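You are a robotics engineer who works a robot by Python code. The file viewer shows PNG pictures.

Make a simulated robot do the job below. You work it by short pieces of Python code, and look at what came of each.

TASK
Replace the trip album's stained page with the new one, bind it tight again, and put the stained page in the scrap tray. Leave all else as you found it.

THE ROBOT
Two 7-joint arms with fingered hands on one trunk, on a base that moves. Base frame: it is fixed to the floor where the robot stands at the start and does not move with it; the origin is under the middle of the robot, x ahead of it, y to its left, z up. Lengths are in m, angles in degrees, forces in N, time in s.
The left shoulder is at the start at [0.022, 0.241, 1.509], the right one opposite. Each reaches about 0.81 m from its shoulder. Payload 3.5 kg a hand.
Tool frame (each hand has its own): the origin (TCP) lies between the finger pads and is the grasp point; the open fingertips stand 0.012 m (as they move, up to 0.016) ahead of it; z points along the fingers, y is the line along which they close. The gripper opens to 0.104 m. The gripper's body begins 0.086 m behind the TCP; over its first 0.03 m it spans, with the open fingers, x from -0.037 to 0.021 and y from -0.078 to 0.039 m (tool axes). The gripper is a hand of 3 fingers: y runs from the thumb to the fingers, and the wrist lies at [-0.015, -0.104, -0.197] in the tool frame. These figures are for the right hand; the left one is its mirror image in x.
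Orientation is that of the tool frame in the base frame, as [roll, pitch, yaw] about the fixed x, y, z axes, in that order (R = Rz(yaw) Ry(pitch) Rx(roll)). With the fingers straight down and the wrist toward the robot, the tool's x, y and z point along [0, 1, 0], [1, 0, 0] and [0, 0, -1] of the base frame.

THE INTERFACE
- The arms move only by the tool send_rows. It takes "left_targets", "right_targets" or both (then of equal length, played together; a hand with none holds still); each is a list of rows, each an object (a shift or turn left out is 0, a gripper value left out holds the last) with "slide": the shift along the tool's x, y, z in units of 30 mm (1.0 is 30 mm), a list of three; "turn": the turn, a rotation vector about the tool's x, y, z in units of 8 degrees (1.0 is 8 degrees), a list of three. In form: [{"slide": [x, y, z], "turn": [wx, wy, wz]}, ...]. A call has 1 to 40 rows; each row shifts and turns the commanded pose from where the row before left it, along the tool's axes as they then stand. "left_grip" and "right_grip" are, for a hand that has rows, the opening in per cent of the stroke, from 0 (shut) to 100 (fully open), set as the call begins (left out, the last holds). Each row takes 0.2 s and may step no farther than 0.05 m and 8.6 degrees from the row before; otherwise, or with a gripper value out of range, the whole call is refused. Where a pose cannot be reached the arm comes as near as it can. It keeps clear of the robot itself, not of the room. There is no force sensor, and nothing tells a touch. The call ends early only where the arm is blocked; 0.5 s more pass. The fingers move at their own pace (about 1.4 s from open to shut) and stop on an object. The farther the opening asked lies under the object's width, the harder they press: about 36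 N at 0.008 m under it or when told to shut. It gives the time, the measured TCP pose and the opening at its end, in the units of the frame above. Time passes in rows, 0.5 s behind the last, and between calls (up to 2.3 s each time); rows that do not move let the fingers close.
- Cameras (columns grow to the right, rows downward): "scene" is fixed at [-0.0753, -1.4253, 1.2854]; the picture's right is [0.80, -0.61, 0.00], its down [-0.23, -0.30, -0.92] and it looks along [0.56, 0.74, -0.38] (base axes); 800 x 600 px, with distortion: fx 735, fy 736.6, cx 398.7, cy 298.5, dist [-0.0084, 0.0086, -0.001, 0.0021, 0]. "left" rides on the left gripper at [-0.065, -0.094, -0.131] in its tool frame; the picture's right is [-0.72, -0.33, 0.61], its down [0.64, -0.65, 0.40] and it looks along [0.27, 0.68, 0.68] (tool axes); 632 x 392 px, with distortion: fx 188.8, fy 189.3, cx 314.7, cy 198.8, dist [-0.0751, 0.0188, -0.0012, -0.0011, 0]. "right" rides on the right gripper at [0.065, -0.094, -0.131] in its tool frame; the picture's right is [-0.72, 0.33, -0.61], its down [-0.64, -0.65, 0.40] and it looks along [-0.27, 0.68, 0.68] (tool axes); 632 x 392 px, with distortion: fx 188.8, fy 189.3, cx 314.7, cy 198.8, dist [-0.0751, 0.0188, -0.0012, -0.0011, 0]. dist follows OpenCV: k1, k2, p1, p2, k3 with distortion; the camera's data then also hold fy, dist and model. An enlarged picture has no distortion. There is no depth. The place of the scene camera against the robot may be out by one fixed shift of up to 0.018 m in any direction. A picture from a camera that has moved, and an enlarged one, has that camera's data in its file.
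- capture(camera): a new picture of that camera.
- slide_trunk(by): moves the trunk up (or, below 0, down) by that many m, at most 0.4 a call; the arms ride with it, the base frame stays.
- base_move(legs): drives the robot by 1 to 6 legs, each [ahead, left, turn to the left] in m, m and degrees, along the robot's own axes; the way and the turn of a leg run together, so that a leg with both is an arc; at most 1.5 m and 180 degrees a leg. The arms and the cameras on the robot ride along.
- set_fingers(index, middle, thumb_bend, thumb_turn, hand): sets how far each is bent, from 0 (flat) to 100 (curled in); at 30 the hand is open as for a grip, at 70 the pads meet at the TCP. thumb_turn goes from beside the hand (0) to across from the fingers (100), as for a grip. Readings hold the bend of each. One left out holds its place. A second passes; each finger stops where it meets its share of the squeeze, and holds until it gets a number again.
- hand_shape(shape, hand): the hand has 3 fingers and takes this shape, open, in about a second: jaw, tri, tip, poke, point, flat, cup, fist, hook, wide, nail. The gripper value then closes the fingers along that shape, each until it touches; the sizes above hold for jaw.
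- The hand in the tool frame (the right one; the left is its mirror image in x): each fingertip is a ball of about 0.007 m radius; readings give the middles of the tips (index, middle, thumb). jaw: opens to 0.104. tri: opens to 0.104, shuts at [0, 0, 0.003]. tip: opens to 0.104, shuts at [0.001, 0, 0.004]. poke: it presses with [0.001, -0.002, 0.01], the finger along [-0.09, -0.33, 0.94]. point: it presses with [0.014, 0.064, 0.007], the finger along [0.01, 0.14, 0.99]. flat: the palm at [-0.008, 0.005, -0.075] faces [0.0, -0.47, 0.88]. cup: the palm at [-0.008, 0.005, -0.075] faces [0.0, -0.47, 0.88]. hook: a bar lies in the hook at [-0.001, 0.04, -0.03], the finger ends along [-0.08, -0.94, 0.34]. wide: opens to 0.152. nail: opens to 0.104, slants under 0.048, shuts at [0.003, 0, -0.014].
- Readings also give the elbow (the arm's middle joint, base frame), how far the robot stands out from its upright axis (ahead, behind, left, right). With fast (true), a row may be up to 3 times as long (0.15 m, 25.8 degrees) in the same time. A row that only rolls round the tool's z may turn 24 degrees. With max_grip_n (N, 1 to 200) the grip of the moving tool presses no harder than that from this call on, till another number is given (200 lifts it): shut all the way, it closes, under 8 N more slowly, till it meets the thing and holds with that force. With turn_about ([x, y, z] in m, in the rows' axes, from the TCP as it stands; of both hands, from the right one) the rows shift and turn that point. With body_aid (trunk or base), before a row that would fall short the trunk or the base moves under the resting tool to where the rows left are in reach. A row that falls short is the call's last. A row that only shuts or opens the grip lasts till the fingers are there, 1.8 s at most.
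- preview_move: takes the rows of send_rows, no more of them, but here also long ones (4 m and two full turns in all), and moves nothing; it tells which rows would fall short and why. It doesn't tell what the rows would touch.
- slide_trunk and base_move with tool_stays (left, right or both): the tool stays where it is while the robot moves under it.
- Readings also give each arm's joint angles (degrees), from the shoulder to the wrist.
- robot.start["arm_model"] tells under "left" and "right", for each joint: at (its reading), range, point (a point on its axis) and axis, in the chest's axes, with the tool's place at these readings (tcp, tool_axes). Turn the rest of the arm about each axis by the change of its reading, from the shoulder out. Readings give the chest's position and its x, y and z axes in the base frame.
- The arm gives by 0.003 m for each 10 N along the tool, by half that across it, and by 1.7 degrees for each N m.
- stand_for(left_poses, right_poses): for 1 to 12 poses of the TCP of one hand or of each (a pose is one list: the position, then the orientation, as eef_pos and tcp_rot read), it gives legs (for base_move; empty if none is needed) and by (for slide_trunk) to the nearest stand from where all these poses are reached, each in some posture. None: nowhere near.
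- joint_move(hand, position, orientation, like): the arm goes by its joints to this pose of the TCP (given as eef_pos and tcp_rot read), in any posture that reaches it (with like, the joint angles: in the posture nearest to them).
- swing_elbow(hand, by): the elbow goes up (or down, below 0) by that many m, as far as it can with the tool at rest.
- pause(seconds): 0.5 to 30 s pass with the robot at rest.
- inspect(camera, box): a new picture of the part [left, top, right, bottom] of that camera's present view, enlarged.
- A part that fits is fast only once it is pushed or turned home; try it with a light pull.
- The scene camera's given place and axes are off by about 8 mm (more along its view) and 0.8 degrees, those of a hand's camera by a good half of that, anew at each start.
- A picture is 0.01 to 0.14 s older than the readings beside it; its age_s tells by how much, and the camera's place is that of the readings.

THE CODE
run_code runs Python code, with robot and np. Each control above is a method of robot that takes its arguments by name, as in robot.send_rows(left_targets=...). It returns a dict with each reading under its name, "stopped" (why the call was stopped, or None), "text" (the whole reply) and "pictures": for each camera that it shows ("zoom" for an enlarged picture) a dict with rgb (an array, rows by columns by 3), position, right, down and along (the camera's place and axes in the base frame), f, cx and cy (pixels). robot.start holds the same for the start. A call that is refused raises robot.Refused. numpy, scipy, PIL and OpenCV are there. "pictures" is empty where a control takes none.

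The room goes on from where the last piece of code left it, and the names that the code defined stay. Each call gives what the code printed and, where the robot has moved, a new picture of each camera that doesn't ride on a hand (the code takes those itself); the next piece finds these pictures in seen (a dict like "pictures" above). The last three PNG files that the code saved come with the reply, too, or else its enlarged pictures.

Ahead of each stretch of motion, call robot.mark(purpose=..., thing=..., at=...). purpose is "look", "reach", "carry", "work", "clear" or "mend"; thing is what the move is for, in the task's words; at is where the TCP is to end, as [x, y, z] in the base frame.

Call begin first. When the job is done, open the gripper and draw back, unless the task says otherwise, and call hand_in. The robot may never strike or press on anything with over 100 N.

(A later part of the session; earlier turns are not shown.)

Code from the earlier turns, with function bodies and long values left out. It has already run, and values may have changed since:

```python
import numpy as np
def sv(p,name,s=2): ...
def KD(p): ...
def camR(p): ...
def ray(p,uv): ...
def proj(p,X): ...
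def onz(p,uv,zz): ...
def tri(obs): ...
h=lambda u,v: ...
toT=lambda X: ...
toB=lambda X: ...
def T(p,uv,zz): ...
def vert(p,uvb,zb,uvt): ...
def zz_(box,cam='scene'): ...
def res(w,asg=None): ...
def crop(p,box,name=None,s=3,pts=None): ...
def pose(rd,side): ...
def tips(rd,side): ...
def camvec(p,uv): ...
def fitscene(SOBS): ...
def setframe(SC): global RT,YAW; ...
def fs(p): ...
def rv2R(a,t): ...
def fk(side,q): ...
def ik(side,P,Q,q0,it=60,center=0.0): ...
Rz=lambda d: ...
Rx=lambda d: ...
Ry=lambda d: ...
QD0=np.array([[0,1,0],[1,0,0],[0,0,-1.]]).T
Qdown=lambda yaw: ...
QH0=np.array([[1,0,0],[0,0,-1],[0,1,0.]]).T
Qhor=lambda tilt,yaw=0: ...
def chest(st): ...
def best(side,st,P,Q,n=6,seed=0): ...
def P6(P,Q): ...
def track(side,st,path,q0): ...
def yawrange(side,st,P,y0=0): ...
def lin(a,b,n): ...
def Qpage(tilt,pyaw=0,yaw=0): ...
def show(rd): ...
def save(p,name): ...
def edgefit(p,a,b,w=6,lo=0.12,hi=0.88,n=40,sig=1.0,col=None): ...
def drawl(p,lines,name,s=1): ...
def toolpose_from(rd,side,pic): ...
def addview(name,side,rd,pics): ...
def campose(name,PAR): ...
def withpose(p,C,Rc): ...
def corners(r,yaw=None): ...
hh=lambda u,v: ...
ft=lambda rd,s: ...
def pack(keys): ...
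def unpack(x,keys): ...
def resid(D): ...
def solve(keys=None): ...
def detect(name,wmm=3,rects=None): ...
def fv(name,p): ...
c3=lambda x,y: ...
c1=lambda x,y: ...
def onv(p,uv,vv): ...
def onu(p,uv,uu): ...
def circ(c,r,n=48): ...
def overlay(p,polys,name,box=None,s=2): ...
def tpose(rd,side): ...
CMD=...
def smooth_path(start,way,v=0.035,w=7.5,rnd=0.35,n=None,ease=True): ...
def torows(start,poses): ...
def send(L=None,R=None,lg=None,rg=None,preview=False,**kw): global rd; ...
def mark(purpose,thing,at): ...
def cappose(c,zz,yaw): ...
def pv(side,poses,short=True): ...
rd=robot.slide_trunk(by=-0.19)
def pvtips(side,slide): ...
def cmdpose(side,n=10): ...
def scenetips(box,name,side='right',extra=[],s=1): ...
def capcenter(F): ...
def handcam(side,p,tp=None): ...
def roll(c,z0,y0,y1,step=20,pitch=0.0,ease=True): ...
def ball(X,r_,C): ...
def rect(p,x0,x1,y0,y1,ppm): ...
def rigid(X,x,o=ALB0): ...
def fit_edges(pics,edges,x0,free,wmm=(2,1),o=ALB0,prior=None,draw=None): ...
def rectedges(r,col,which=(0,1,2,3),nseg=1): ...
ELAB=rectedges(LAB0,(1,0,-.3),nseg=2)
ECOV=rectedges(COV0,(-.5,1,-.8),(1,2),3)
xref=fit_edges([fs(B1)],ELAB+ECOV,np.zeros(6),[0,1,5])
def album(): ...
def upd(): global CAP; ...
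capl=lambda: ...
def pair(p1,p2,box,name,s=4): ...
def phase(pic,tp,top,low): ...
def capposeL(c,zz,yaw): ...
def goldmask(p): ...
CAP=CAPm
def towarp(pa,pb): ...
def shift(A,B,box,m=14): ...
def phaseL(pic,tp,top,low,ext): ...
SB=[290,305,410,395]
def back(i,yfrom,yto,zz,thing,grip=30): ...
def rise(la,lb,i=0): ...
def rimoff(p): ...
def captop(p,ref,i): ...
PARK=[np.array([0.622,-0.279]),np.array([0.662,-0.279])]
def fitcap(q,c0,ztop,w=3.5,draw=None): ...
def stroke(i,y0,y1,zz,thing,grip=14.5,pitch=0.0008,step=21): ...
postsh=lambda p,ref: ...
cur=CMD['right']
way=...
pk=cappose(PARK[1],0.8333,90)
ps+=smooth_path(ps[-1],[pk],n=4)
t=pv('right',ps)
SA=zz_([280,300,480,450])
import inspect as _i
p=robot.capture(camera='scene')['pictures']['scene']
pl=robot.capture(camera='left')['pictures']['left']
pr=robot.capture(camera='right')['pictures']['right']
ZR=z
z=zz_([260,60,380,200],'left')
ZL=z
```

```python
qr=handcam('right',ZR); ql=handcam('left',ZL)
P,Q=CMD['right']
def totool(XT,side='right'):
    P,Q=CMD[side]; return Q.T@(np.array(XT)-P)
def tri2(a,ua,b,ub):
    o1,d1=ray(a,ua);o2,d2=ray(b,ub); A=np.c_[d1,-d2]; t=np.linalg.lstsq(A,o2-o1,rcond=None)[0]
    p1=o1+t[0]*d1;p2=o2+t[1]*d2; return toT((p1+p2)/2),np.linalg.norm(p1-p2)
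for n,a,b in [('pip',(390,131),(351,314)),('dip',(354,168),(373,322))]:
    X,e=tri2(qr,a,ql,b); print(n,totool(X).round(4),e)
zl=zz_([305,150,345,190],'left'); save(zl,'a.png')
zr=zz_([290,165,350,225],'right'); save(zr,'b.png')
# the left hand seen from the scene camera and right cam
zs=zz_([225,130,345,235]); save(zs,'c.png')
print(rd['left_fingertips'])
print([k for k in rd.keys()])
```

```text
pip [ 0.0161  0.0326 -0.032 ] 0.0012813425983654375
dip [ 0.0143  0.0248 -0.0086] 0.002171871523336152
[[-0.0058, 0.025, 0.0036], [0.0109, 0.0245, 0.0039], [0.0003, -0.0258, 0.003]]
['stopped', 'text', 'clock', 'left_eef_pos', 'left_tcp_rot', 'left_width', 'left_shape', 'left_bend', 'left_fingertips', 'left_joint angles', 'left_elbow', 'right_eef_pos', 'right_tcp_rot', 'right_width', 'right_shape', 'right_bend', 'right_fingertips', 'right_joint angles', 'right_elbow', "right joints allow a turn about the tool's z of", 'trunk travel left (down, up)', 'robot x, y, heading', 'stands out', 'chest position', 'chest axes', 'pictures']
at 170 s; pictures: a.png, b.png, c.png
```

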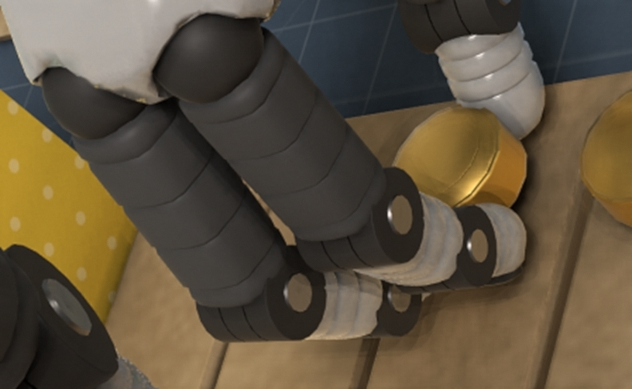

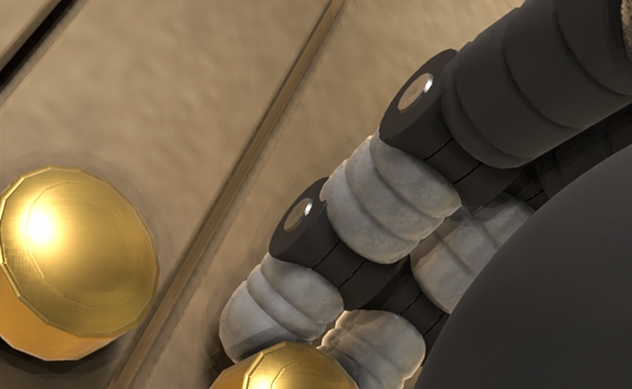

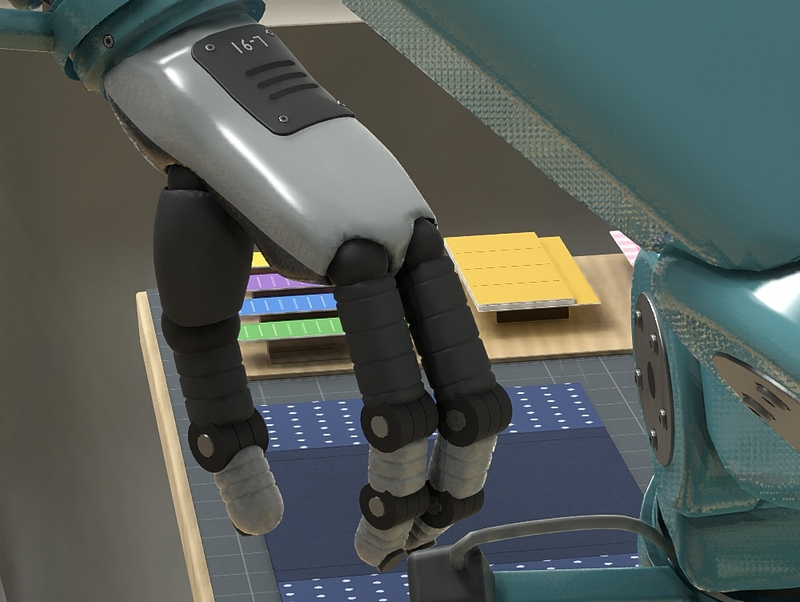

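```python
VS=-0.406; ZP2=0.83235
def yf(w): return 0.007+w/2
def fpose(um,s,th,t,w,gap=0.0,v0=VS,z0=ZP2,yaw=0):
    """TCP pose with the middle fingertip under a page tilted th about (v0,z0); s along the page from the spine edge"""
    a=np.radians(th); d=np.array([0,-np.cos(a),np.sin(a)]); n=np.array([0,np.sin(a),np.cos(a)])
    B=np.array([um,v0,z0])+s*d-(0.007+gap)*n; Q=Qhor(t,yaw)
    return B-Q@np.array([-0.011,yf(w),0.004]),Q
CMD['right']=cmdpose('right'); print(CMD['right'])
pre=fpose(0.716,0.198,0,30,0.025,gap=0.002); print(pre[0])
P0,Q0=CMD['right']
way=[(P0+[0,0,0.045],Q0),(np.array([0.665,-0.36,0.915]),Qdown(35)),(np.array([0.69,-0.48,0.925]),Rx(18)@Qdown(-35)),(np.array([0.722,-0.585,0.895]),Qhor(42,8)),(pre[0]+[0,-0.002,0.012],Qhor(31)),pre]
ps=smooth_path(CMD['right'],way,v=0.03,w=7.8); print(len(ps))
r=robot.preview_move(right_targets=torows(CMD['right'],ps)); print(r['text'][:900])
seq=[ps[3],ps[8],ps[13],ps[18],ps[23],ps[28],pre,fpose(0.716,0.1675,0,30,0.025),fpose(0.664,0.139,10.5,12,0.0117),(np.array([0.675,-0.548,0.885]),Qhor(-3)),(np.array([0.865,-0.53,0.885]),Qhor(-3)),(np.array([0.865,-0.53,0.845]),Qhor(3)),(np.array([0.865,-0.56,0.835]),Qhor(22))]
r=robot.preview_move(right_targets=torows(CMD['right'],seq)); print(r['text'][:900])
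```

```text
(array([ 0.659 , -0.2793,  0.8335]), array([[-1.    ,  0.0022,  0.002 ],
       [ 0.0022,  1.    ,  0.0022],
       [-0.002 ,  0.0022, -1.    ]]))
[ 0.727  -0.5977  0.8422]
29
every row is in reach
right fingertips at the last pose, as now bent (base frame): [[0.43, -0.846, 0.829], [0.414, -0.838, 0.827], [0.431, -0.83, 0.855]]
every row is in reach
right fingertips at the last pose, as now bent (base frame): [[0.572, -0.865, 0.821], [0.557, -0.857, 0.82], [0.572, -0.852, 0.849]]
at 170 s; pictures: scene
```

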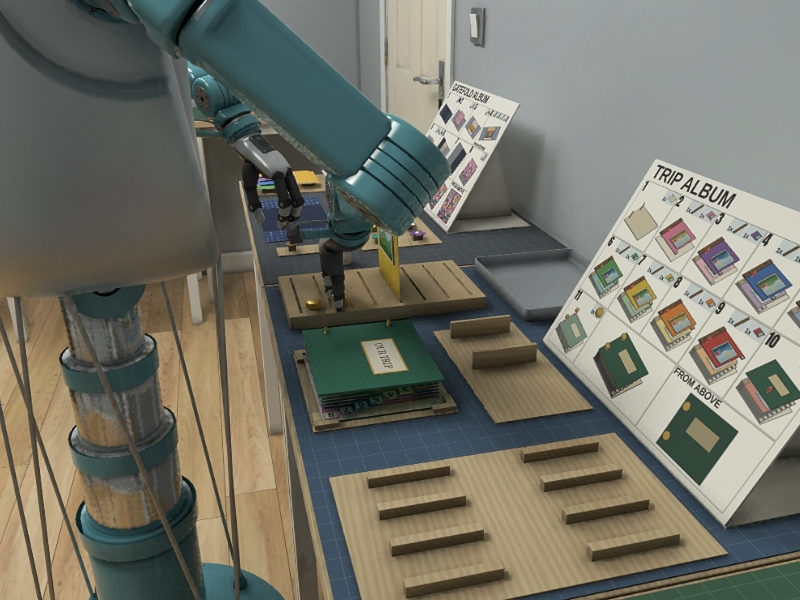

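```python
LB2=[320,45,425,120]
REF0={'l':zz_(LB2,'left'),'s':zz_([310,360,460,440]),'sp':zz_(SB),'l2':zz_([335,60,400,105],'left')}
P0,Q0=CMD['right']
mark('clear','far screw cap',P0+[0,0,0.045])
send(R=[CMD['right']]+ps[:2],rg=30) if False else None
first=[CMD['right']]
allp=first+ps
mark('reach','album cover with the two top pages',pre[0])
send(R=allp,rg=30)
print(rd['right_fingertips'],rd['right_elbow'],toT(np.array(rd['right_elbow'])))
save(zz_([340,330,500,450]),'a.png')
save(zz_([240,150,400,260],'right'),'b.png')
save(zz_([290,10,440,120],'left'),'c.png')
```

```text
right t 177.1 at [ 0.7258 -0.5969  0.8418] err mm [-1.2  0.8 -0.4] deg [-0.   0.4  0. ] w 0.0293 q [-19.0, 47.6, 0.3, 101.2, 67.5, -66.8, 109.8]
[[0.0059, 0.0222, 0.0041], [-0.0108, 0.0231, 0.0044], [-0.0008, -0.0241, 0.0033]] [0.0964, -0.9343, 1.1182] [ 0.4628 -0.8173  1.1182]
at 177 s; pictures: scene, a.png, b.png, c.png
```

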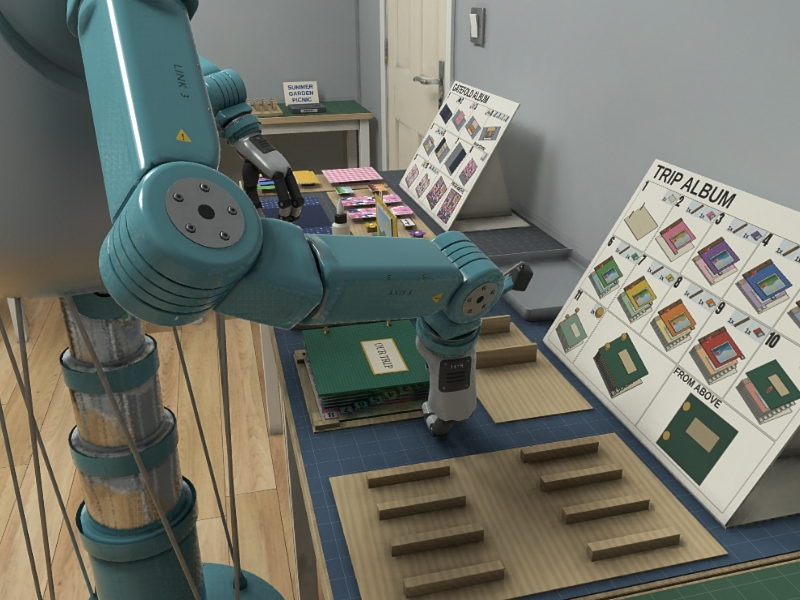

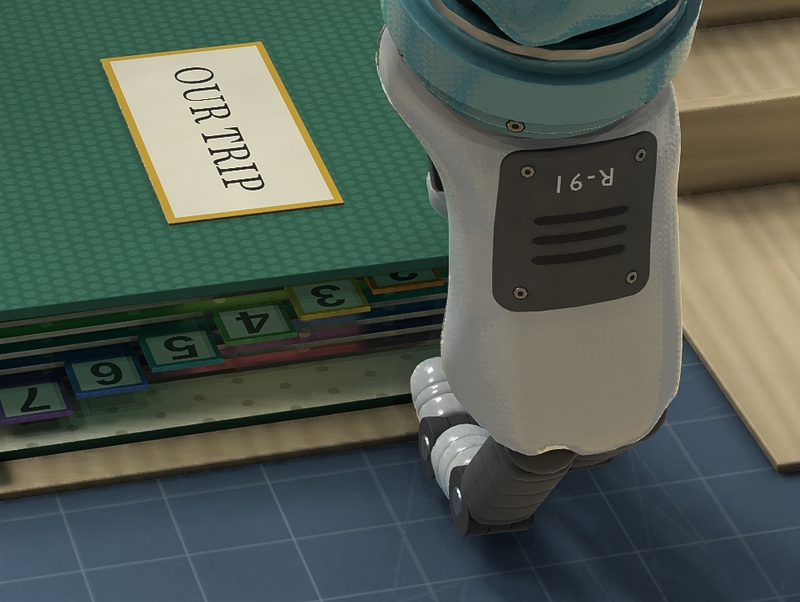

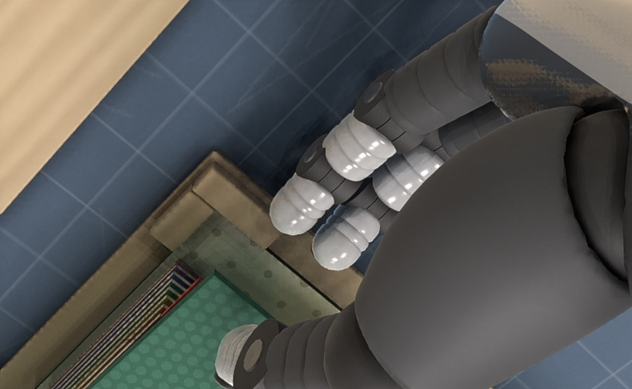

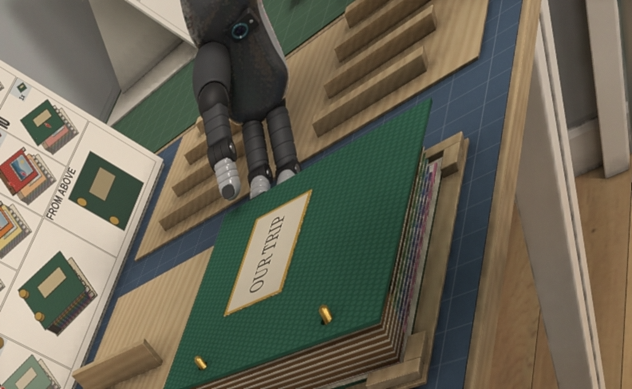

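```python
CMD['right']=cmdpose('right'); print(CMD['right'][0])
def tabpoly(k,top=True):
    u1=0.7415-0.01875*(k-1); z=0.838-0.0044*(k-1)-(0 if top else 0.00125)
    return np.array([toB(x) for x in [[u1,-0.5643,z],[u1,-0.5803,z],[u1-0.018,-0.5803,z],[u1-0.018,-0.5643,z]]])
def ballc(q,X,r=0.007):
    X=toB(X); d=X-q['position']; d/=np.linalg.norm(d); a=np.cross(d,[0,0,1.]); a/=np.linalg.norm(a); b=np.cross(d,a)
    t=np.linspace(0,2*np.pi,30); return X+r*(np.outer(np.cos(t),a)+np.outer(np.sin(t),b))
def tipsT(side='right'):
    P,Q=CMD[side]; return P+ft(rd,side)@Q.T
print(tipsT())
q=fs(zz_([385,365,475,445])); polys=[tabpoly(k) for k in (2,3,4)]+[ballc(q,x) for x in tipsT()]
overlay(q,polys,'a.png',s=1.5)
q=handcam('right',zz_([270,180,350,260],'right'))
cov=np.array([toB(x) for x in [[0.70,-0.585,0.8439],[0.745,-0.585,0.8439],[0.745,-0.54,0.8439]]])
pg=[np.array([toB(x) for x in [[0.742,-0.5643,z],[0.742,-0.54,z]]]) for z in (0.838,0.8336,0.8292,0.8072)]
polys=[tabpoly(k) for k in (1,)]+[ballc(q,x) for x in tipsT()]+[cov]+pg
overlay(q,polys,'b.png',s=2); sv(q,'c.png',2)
```

```text
[ 0.7268 -0.5982  0.8427]
[[ 0.7326 -0.6058  0.8214]
 [ 0.7159 -0.6059  0.8206]
 [ 0.7262 -0.5833  0.8619]]
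at 177 s; pictures: scene, a.png, b.png, c.png
```

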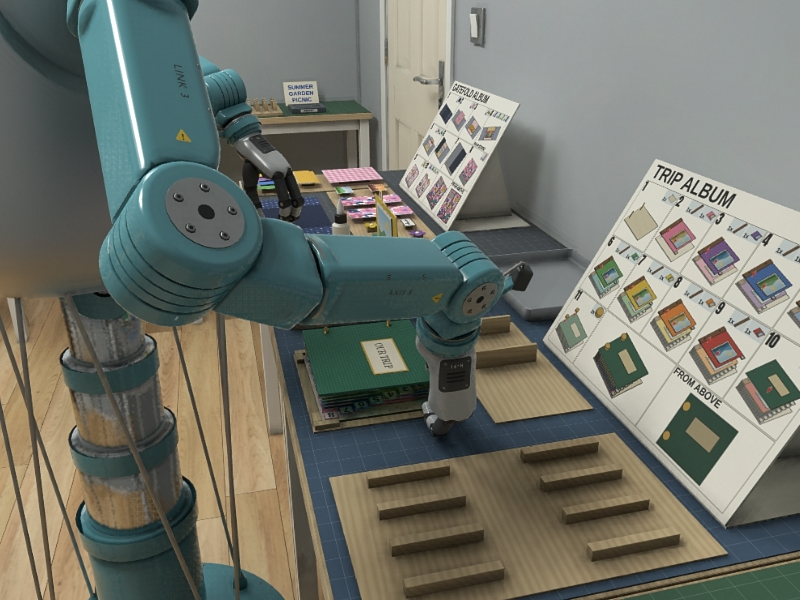

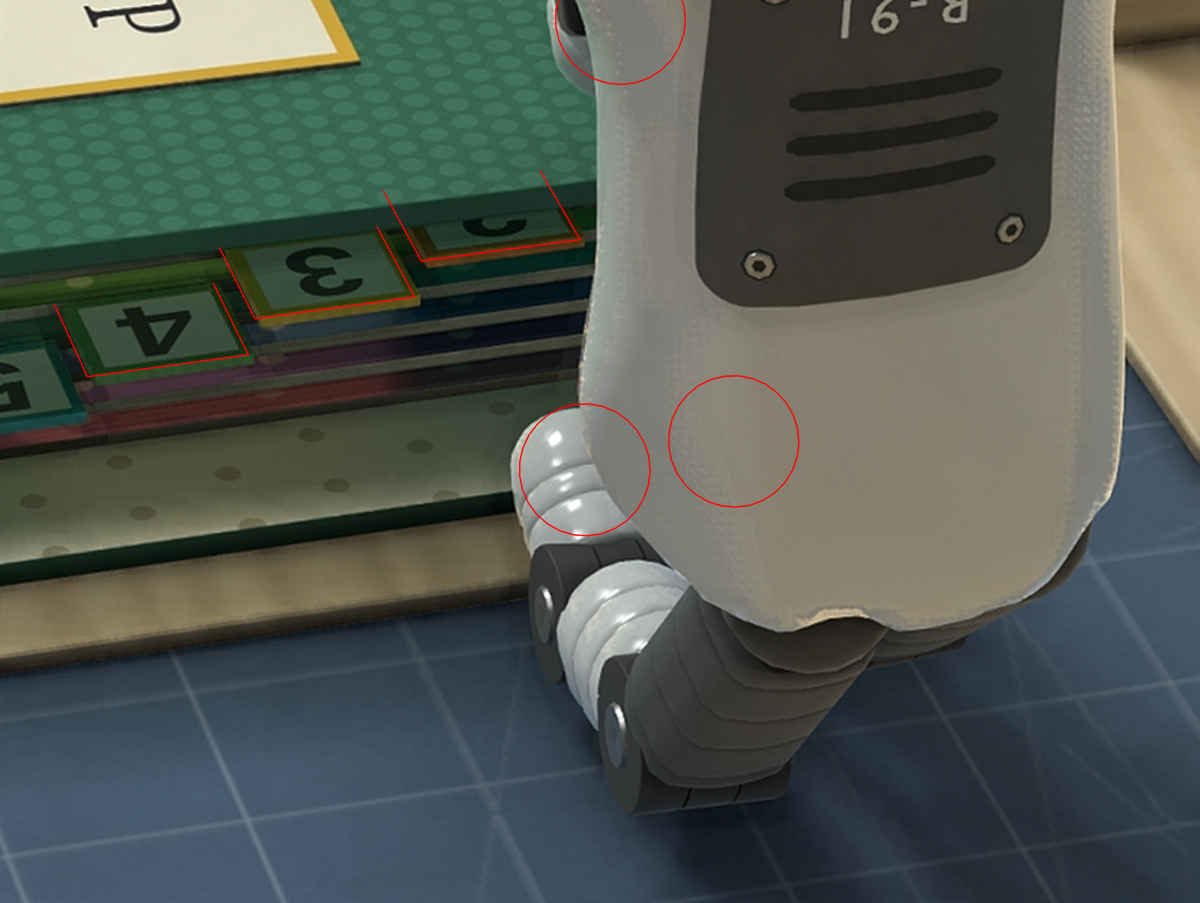

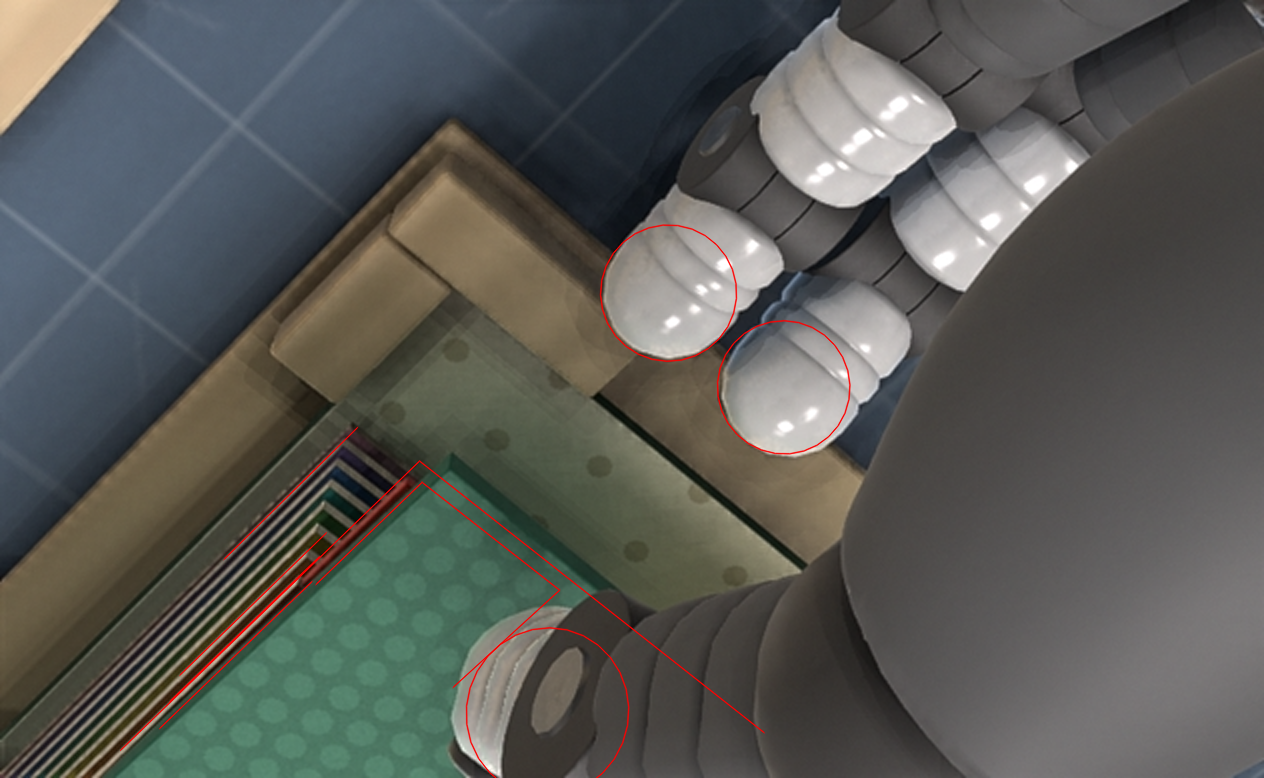

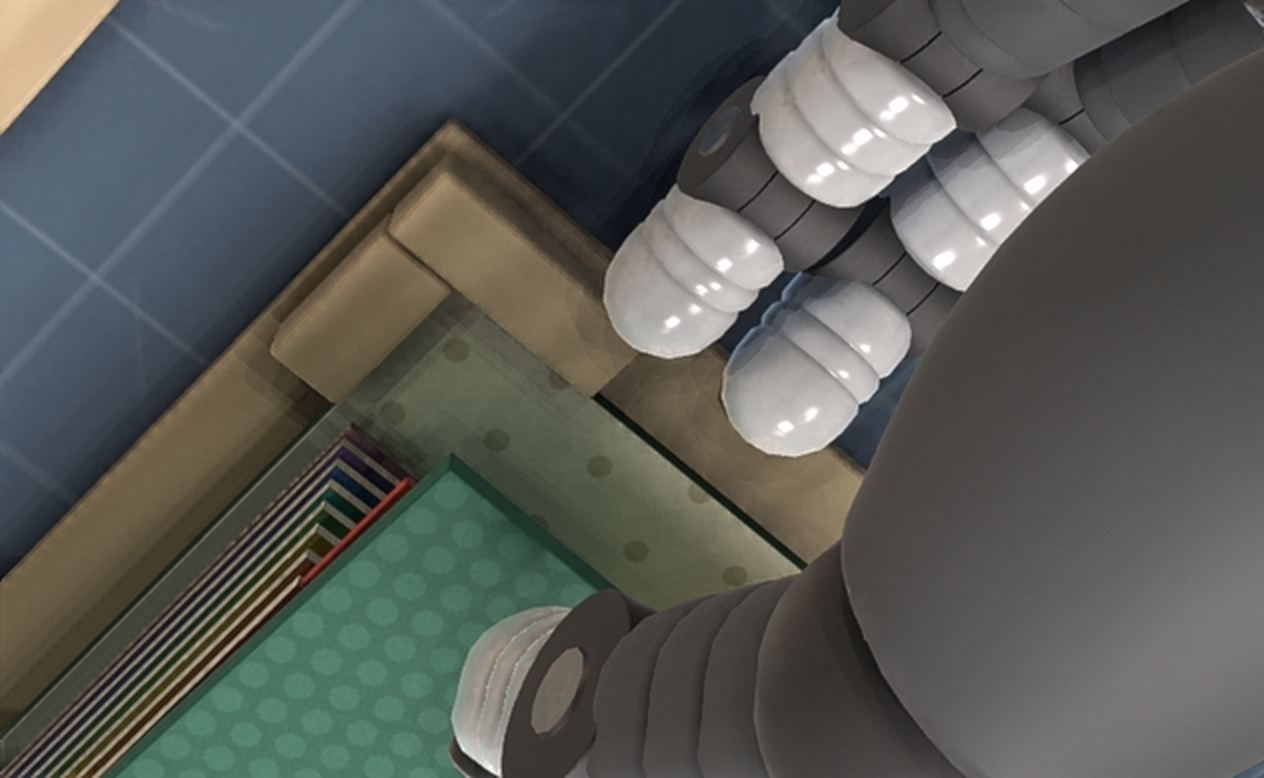

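```python
W=0.024
poses=[fpose(0.716,0.192,0,30,W,gap=0.0022),fpose(0.716,0.182,0,30,W,gap=0.002),fpose(0.716,0.173,0,30,W,gap=0.002),fpose(0.716,0.1685,0,30,W,gap=0.0018),
       fpose(0.716,0.1678,0,30,W,gap=-0.0005),fpose(0.716,0.1675,1.2,29,W),fpose(0.716,0.167,2.8,27,W),fpose(0.716,0.1665,4.5,25,W),fpose(0.716,0.166,6.0,23,W),fpose(0.716,0.165,7.0,22,W)]
mark('work','album cover with the two top pages',poses[-1][0])
send(R=poses,rg=24)
print(rd['right_fingertips'],tipsT())
save(zz_([300,310,480,445]),'a.png')
save(zz_([240,150,400,260],'right'),'b.png')
save(zz_(LB2,'left'),'c.png')
```

```text
right t 179.6 at [ 0.7263 -0.5665  0.864 ] err mm [-0.7  0.7 -0.6] deg [-0.3  0.  -0.1] w 0.0251 q [-18.7, 45.6, 1.8, 102.6, 73.5, -66.5, 107.3]
[[0.006, 0.0189, 0.0036], [-0.0105, 0.0202, 0.0041], [0.0002, -0.02, 0.0032]] [[ 0.733  -0.571   0.8458]
 [ 0.7165 -0.571   0.8444]
 [ 0.7272 -0.5568  0.882 ]]
at 180 s; pictures: scene, a.png, b.png, c.png
```

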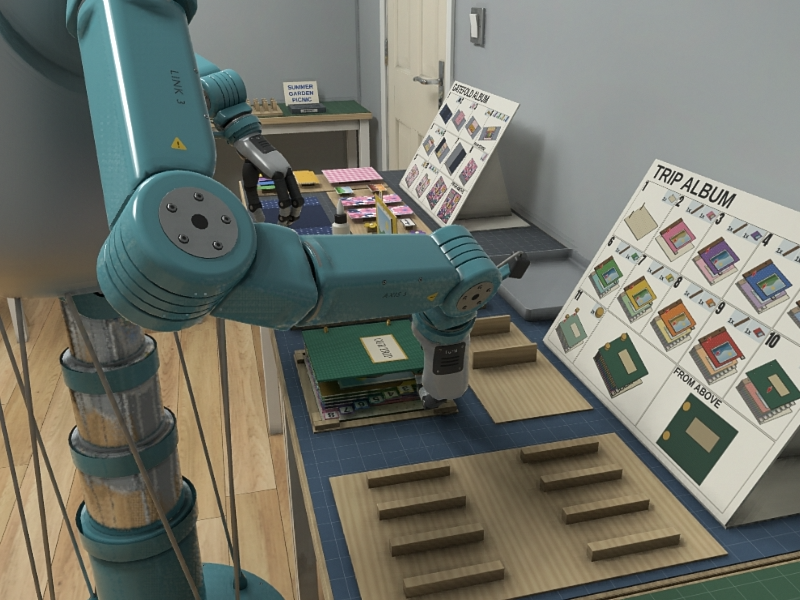

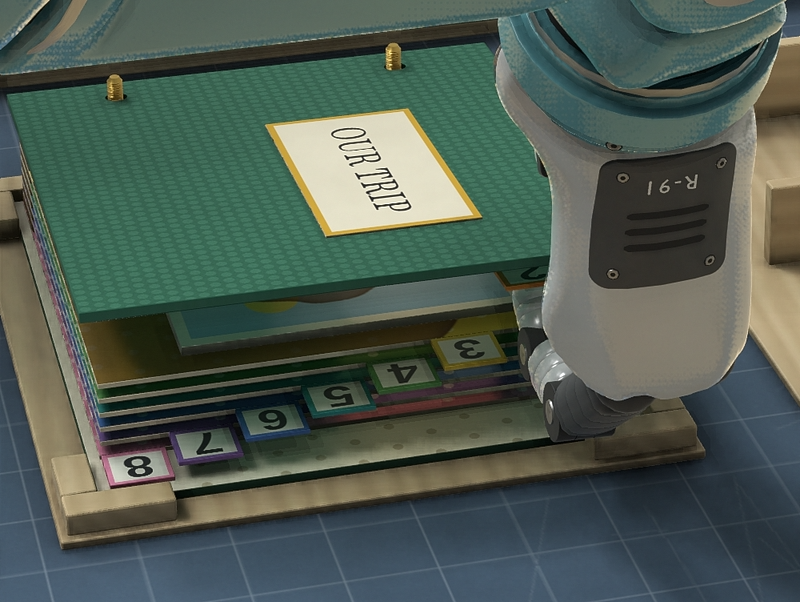

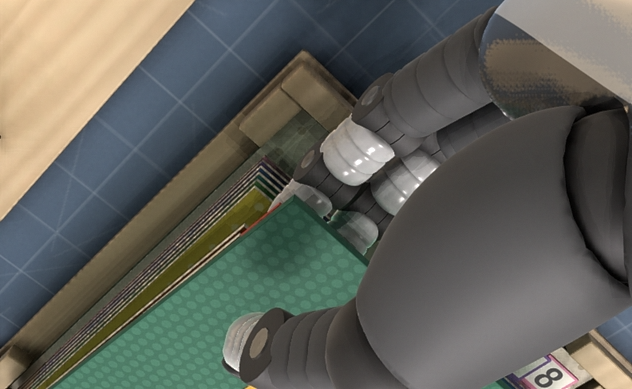

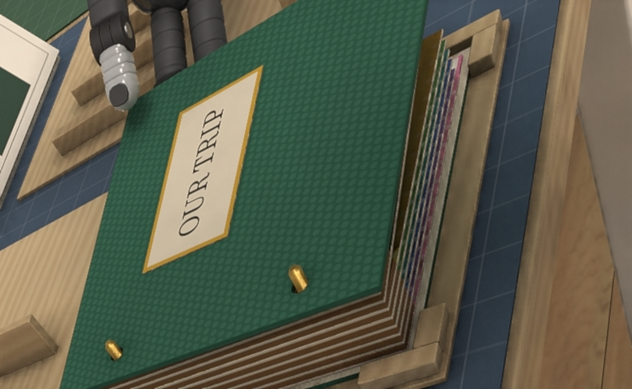

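```python
q=fs(zz_([305,350,440,435]))
pad=lambda z:np.array([toB(x) for x in [[0.618,-0.50,z],[0.618,-0.555,z],[0.716,-0.555,z],[0.716,-0.50,z]]])
pg3=np.array([toB(x) for x in [[0.592,-0.50,0.8292],[0.592,-0.5643,0.8292],[0.742,-0.5643,0.8292]]])
overlay(q,[pad(0.8322),pad(0.8292),pg3],'a.png',s=1.5); sv(q,'b.png',1.5)
sv(zz_([365,55,410,115],'left'),'c.png',2)
```

```text
at 180 s; pictures: a.png, b.png, c.png
```

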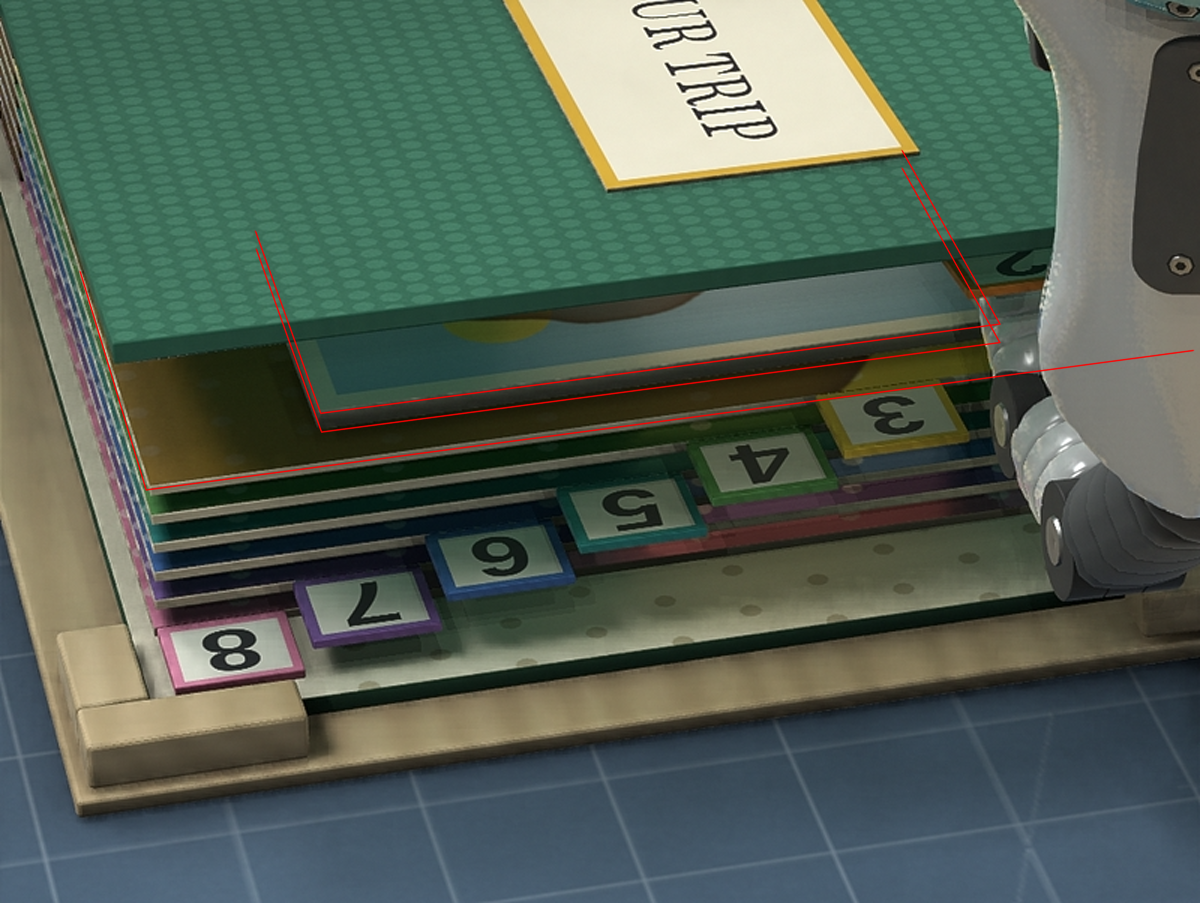

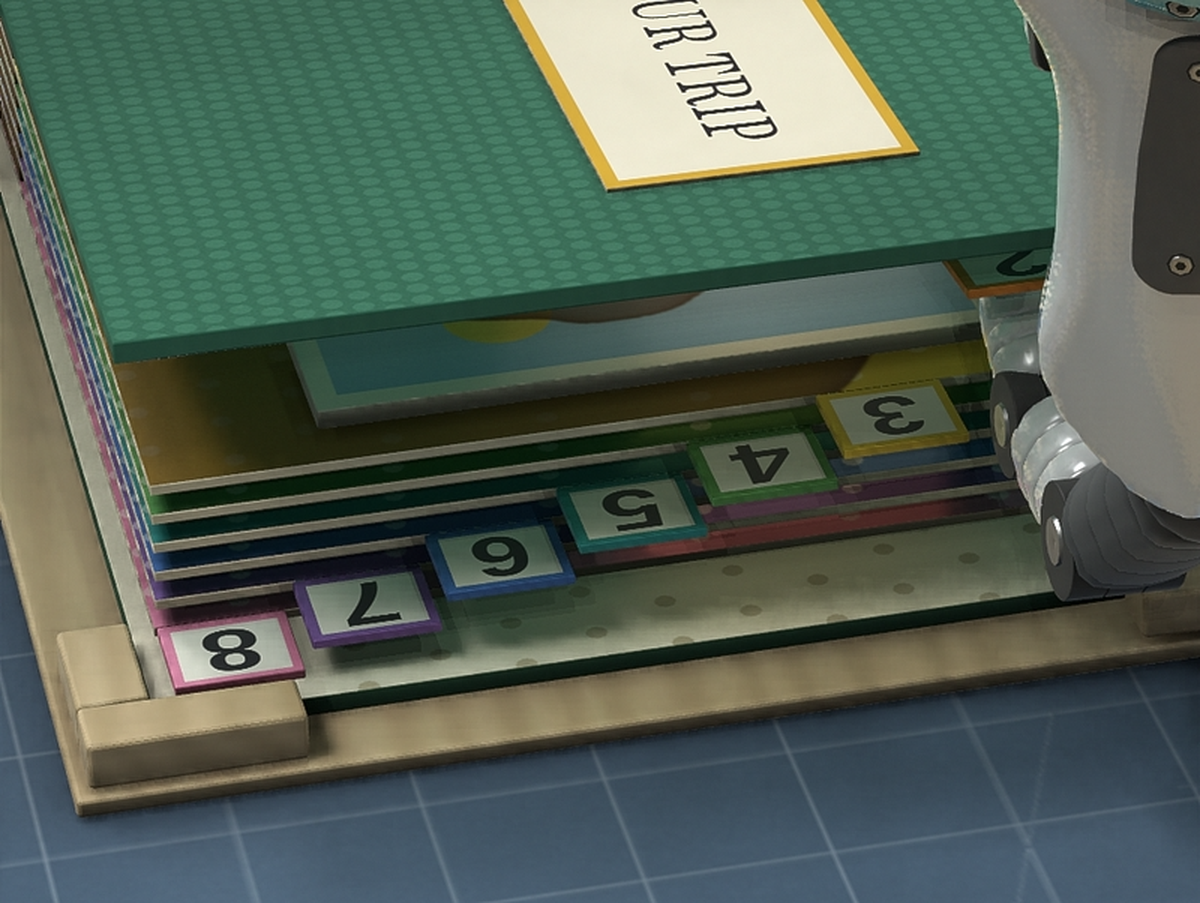

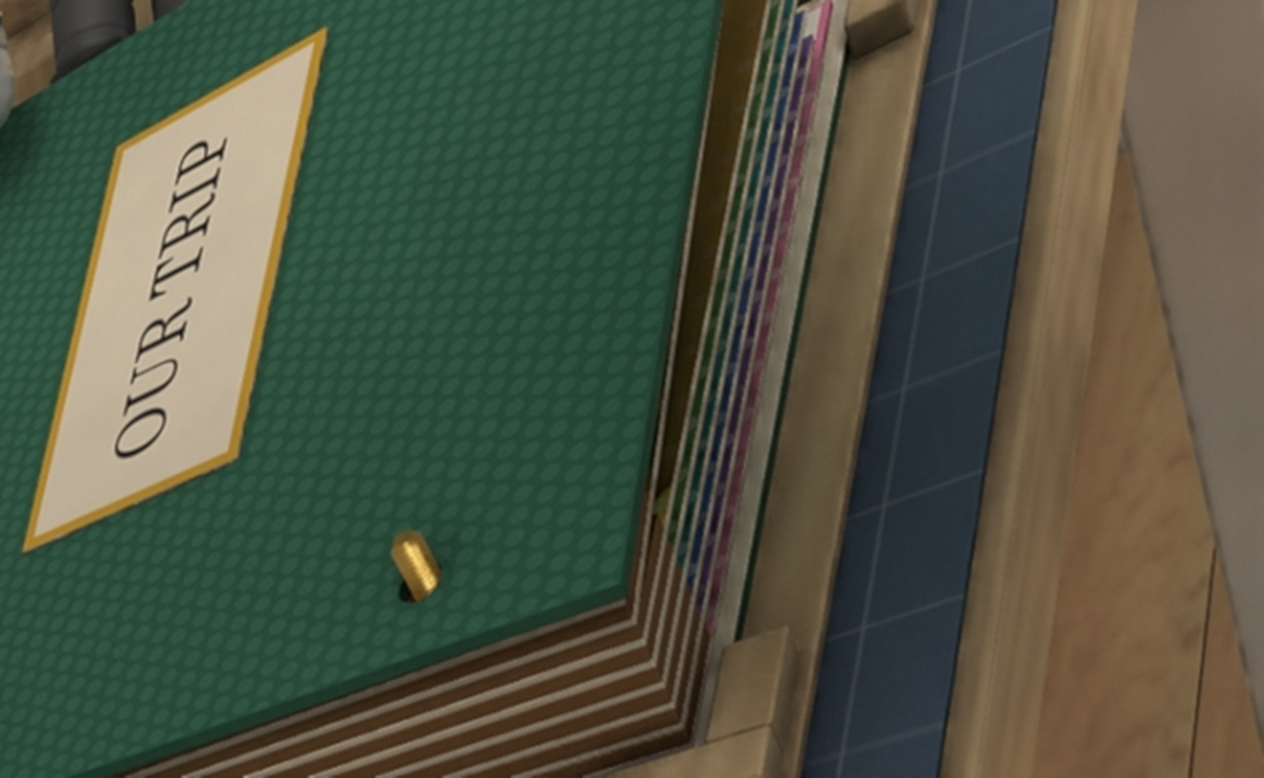

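```python
CMD['right']=cmdpose('right')
W=0.0195
poses=[fpose(0.716,0.1625,7.9,21.5,W),fpose(0.716,0.157,8.3,20,W),fpose(0.713,0.151,8.8,18.5,W),fpose(0.705,0.146,9.3,17,W),fpose(0.694,0.142,9.7,15.5,W),fpose(0.682,0.139,10,14,W),fpose(0.671,0.1378,10,13,W),fpose(0.663,0.1372,10,12.3,W),fpose(0.660,0.137,10,12,W)]
mark('reach','album cover with the two top pages',poses[-1][0])
send(R=poses,rg=17.5)
print(rd['right_fingertips'],tipsT())
save(zz_([300,310,480,445]),'a.png')
sv(zz_([240,150,400,260],'right'),'b.png',1.5)
sv(zz_([330,30,420,115],'left'),'c.png',2)
```

```text
right t 181.8 at [ 0.6734 -0.5433  0.8681] err mm [ 2.4 -0.7  1.6] deg [-0.6 -0.5 -0.1] w 0.0169 q [-29.0, 41.1, 5.0, 106.5, 80.6, -60.4, 98.9]
[[0.0055, 0.0161, 0.004], [-0.0114, 0.0146, 0.0044], [-0.0005, -0.0179, 0.003]] [[ 0.6765 -0.542   0.8499]
 [ 0.6596 -0.5413  0.8513]
 [ 0.6705 -0.5359  0.8833]]
at 182 s; pictures: scene, a.png, b.png, c.png
```

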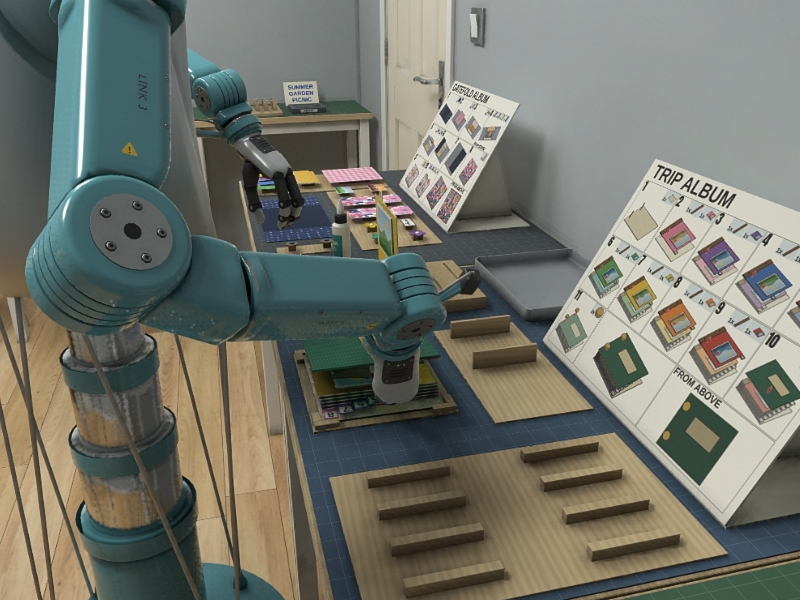

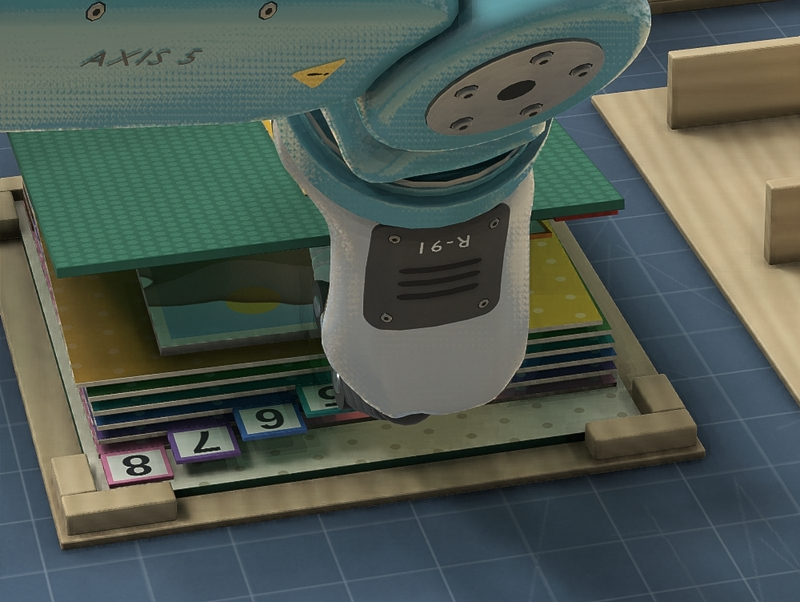

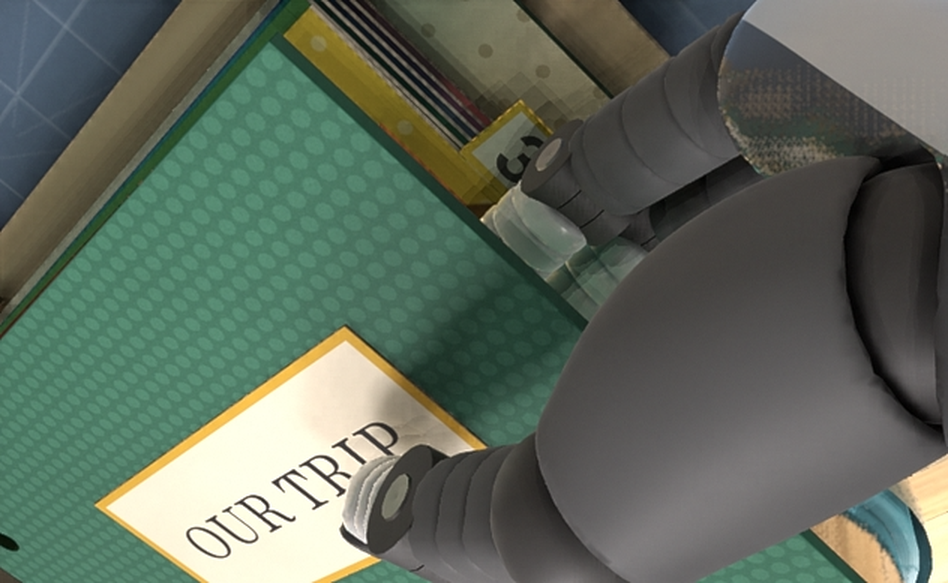

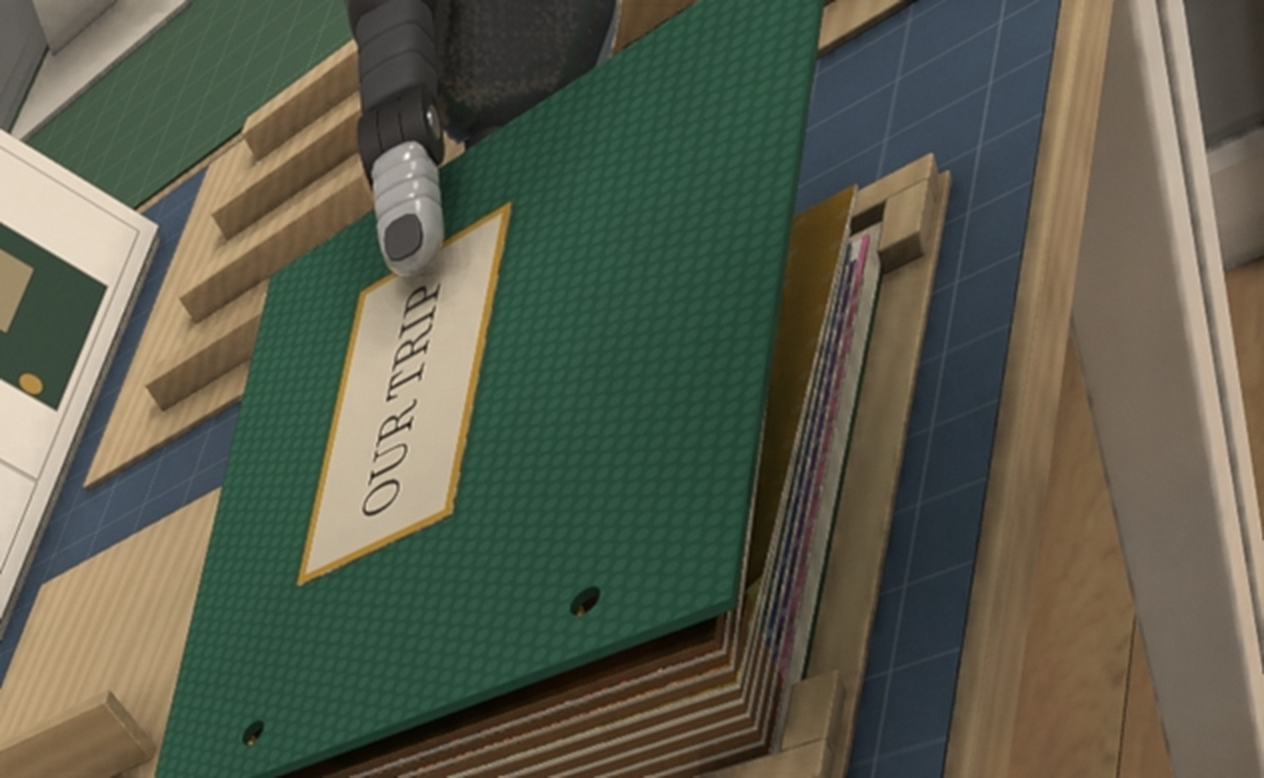

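```python
CMD['right']=cmdpose('right')
A=zz_([355,85,405,120],'left'); sv(A,'a.png',2)
B=zz_([345,35,385,70],'left'); sv(B,'b.png',2)
C=zz_([295,330,365,410]); sv(C,'c.png',1.5)
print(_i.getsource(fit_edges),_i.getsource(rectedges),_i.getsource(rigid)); print(ELAB,ECOV,xref)
```

```text
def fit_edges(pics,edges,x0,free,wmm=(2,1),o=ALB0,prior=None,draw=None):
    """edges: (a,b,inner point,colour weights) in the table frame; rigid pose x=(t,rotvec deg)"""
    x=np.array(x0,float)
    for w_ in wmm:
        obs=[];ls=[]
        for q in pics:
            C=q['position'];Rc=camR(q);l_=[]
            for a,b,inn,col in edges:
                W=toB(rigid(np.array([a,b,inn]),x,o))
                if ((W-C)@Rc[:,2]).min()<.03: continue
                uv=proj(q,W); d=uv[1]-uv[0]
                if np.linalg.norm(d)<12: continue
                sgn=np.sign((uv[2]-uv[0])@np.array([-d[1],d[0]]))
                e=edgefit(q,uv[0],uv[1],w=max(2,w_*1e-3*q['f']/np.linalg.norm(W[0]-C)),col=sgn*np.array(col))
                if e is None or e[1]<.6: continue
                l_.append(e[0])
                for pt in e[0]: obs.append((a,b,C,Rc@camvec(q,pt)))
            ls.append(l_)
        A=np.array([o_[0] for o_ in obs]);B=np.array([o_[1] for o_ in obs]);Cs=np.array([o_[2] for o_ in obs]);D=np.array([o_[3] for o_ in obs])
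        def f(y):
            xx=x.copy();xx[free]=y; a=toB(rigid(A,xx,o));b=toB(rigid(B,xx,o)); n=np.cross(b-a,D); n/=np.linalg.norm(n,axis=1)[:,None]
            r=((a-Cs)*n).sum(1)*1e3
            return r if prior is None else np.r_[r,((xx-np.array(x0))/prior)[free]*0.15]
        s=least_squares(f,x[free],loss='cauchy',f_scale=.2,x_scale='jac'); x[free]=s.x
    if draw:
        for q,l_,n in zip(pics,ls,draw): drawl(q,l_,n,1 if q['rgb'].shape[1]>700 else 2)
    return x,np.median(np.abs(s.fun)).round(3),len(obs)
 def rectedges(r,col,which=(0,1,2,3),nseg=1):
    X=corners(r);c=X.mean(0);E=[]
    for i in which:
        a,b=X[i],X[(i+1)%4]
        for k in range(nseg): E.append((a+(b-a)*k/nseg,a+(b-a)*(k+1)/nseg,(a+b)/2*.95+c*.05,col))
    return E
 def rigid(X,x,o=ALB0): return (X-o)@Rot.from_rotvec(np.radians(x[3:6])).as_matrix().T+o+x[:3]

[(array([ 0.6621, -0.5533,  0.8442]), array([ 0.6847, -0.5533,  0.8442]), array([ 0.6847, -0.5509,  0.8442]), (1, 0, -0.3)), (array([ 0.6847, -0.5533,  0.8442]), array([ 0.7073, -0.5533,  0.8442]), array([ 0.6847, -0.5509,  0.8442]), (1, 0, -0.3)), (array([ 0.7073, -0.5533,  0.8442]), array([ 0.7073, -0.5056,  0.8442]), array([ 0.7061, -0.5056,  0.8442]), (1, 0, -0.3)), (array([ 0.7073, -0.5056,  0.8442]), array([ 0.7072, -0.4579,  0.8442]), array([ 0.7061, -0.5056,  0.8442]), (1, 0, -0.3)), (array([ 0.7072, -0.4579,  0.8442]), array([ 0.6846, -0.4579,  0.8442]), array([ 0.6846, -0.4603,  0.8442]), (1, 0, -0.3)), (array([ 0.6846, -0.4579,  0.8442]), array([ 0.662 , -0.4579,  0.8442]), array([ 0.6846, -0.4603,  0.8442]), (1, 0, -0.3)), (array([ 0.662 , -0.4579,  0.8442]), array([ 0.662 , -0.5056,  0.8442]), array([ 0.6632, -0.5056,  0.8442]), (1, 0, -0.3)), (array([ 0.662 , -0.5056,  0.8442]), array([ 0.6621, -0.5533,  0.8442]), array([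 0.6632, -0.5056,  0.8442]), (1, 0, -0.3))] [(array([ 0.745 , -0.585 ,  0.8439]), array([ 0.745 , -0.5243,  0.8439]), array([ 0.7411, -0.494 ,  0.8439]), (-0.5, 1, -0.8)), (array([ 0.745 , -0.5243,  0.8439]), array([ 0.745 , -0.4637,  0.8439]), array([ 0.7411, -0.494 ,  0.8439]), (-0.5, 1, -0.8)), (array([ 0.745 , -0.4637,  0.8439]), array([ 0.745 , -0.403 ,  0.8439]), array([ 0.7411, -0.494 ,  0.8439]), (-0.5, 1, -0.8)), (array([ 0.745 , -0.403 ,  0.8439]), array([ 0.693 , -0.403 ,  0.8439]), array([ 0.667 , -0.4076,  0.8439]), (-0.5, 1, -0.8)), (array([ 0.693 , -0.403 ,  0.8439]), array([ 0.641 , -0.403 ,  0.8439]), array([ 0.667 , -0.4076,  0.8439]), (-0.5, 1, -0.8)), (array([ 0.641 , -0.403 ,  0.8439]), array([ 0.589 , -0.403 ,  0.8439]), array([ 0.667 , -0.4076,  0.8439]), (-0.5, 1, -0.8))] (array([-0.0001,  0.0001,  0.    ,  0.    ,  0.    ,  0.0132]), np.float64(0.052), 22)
at 182 s; pictures: scene, a.png, b.png, c.png
```

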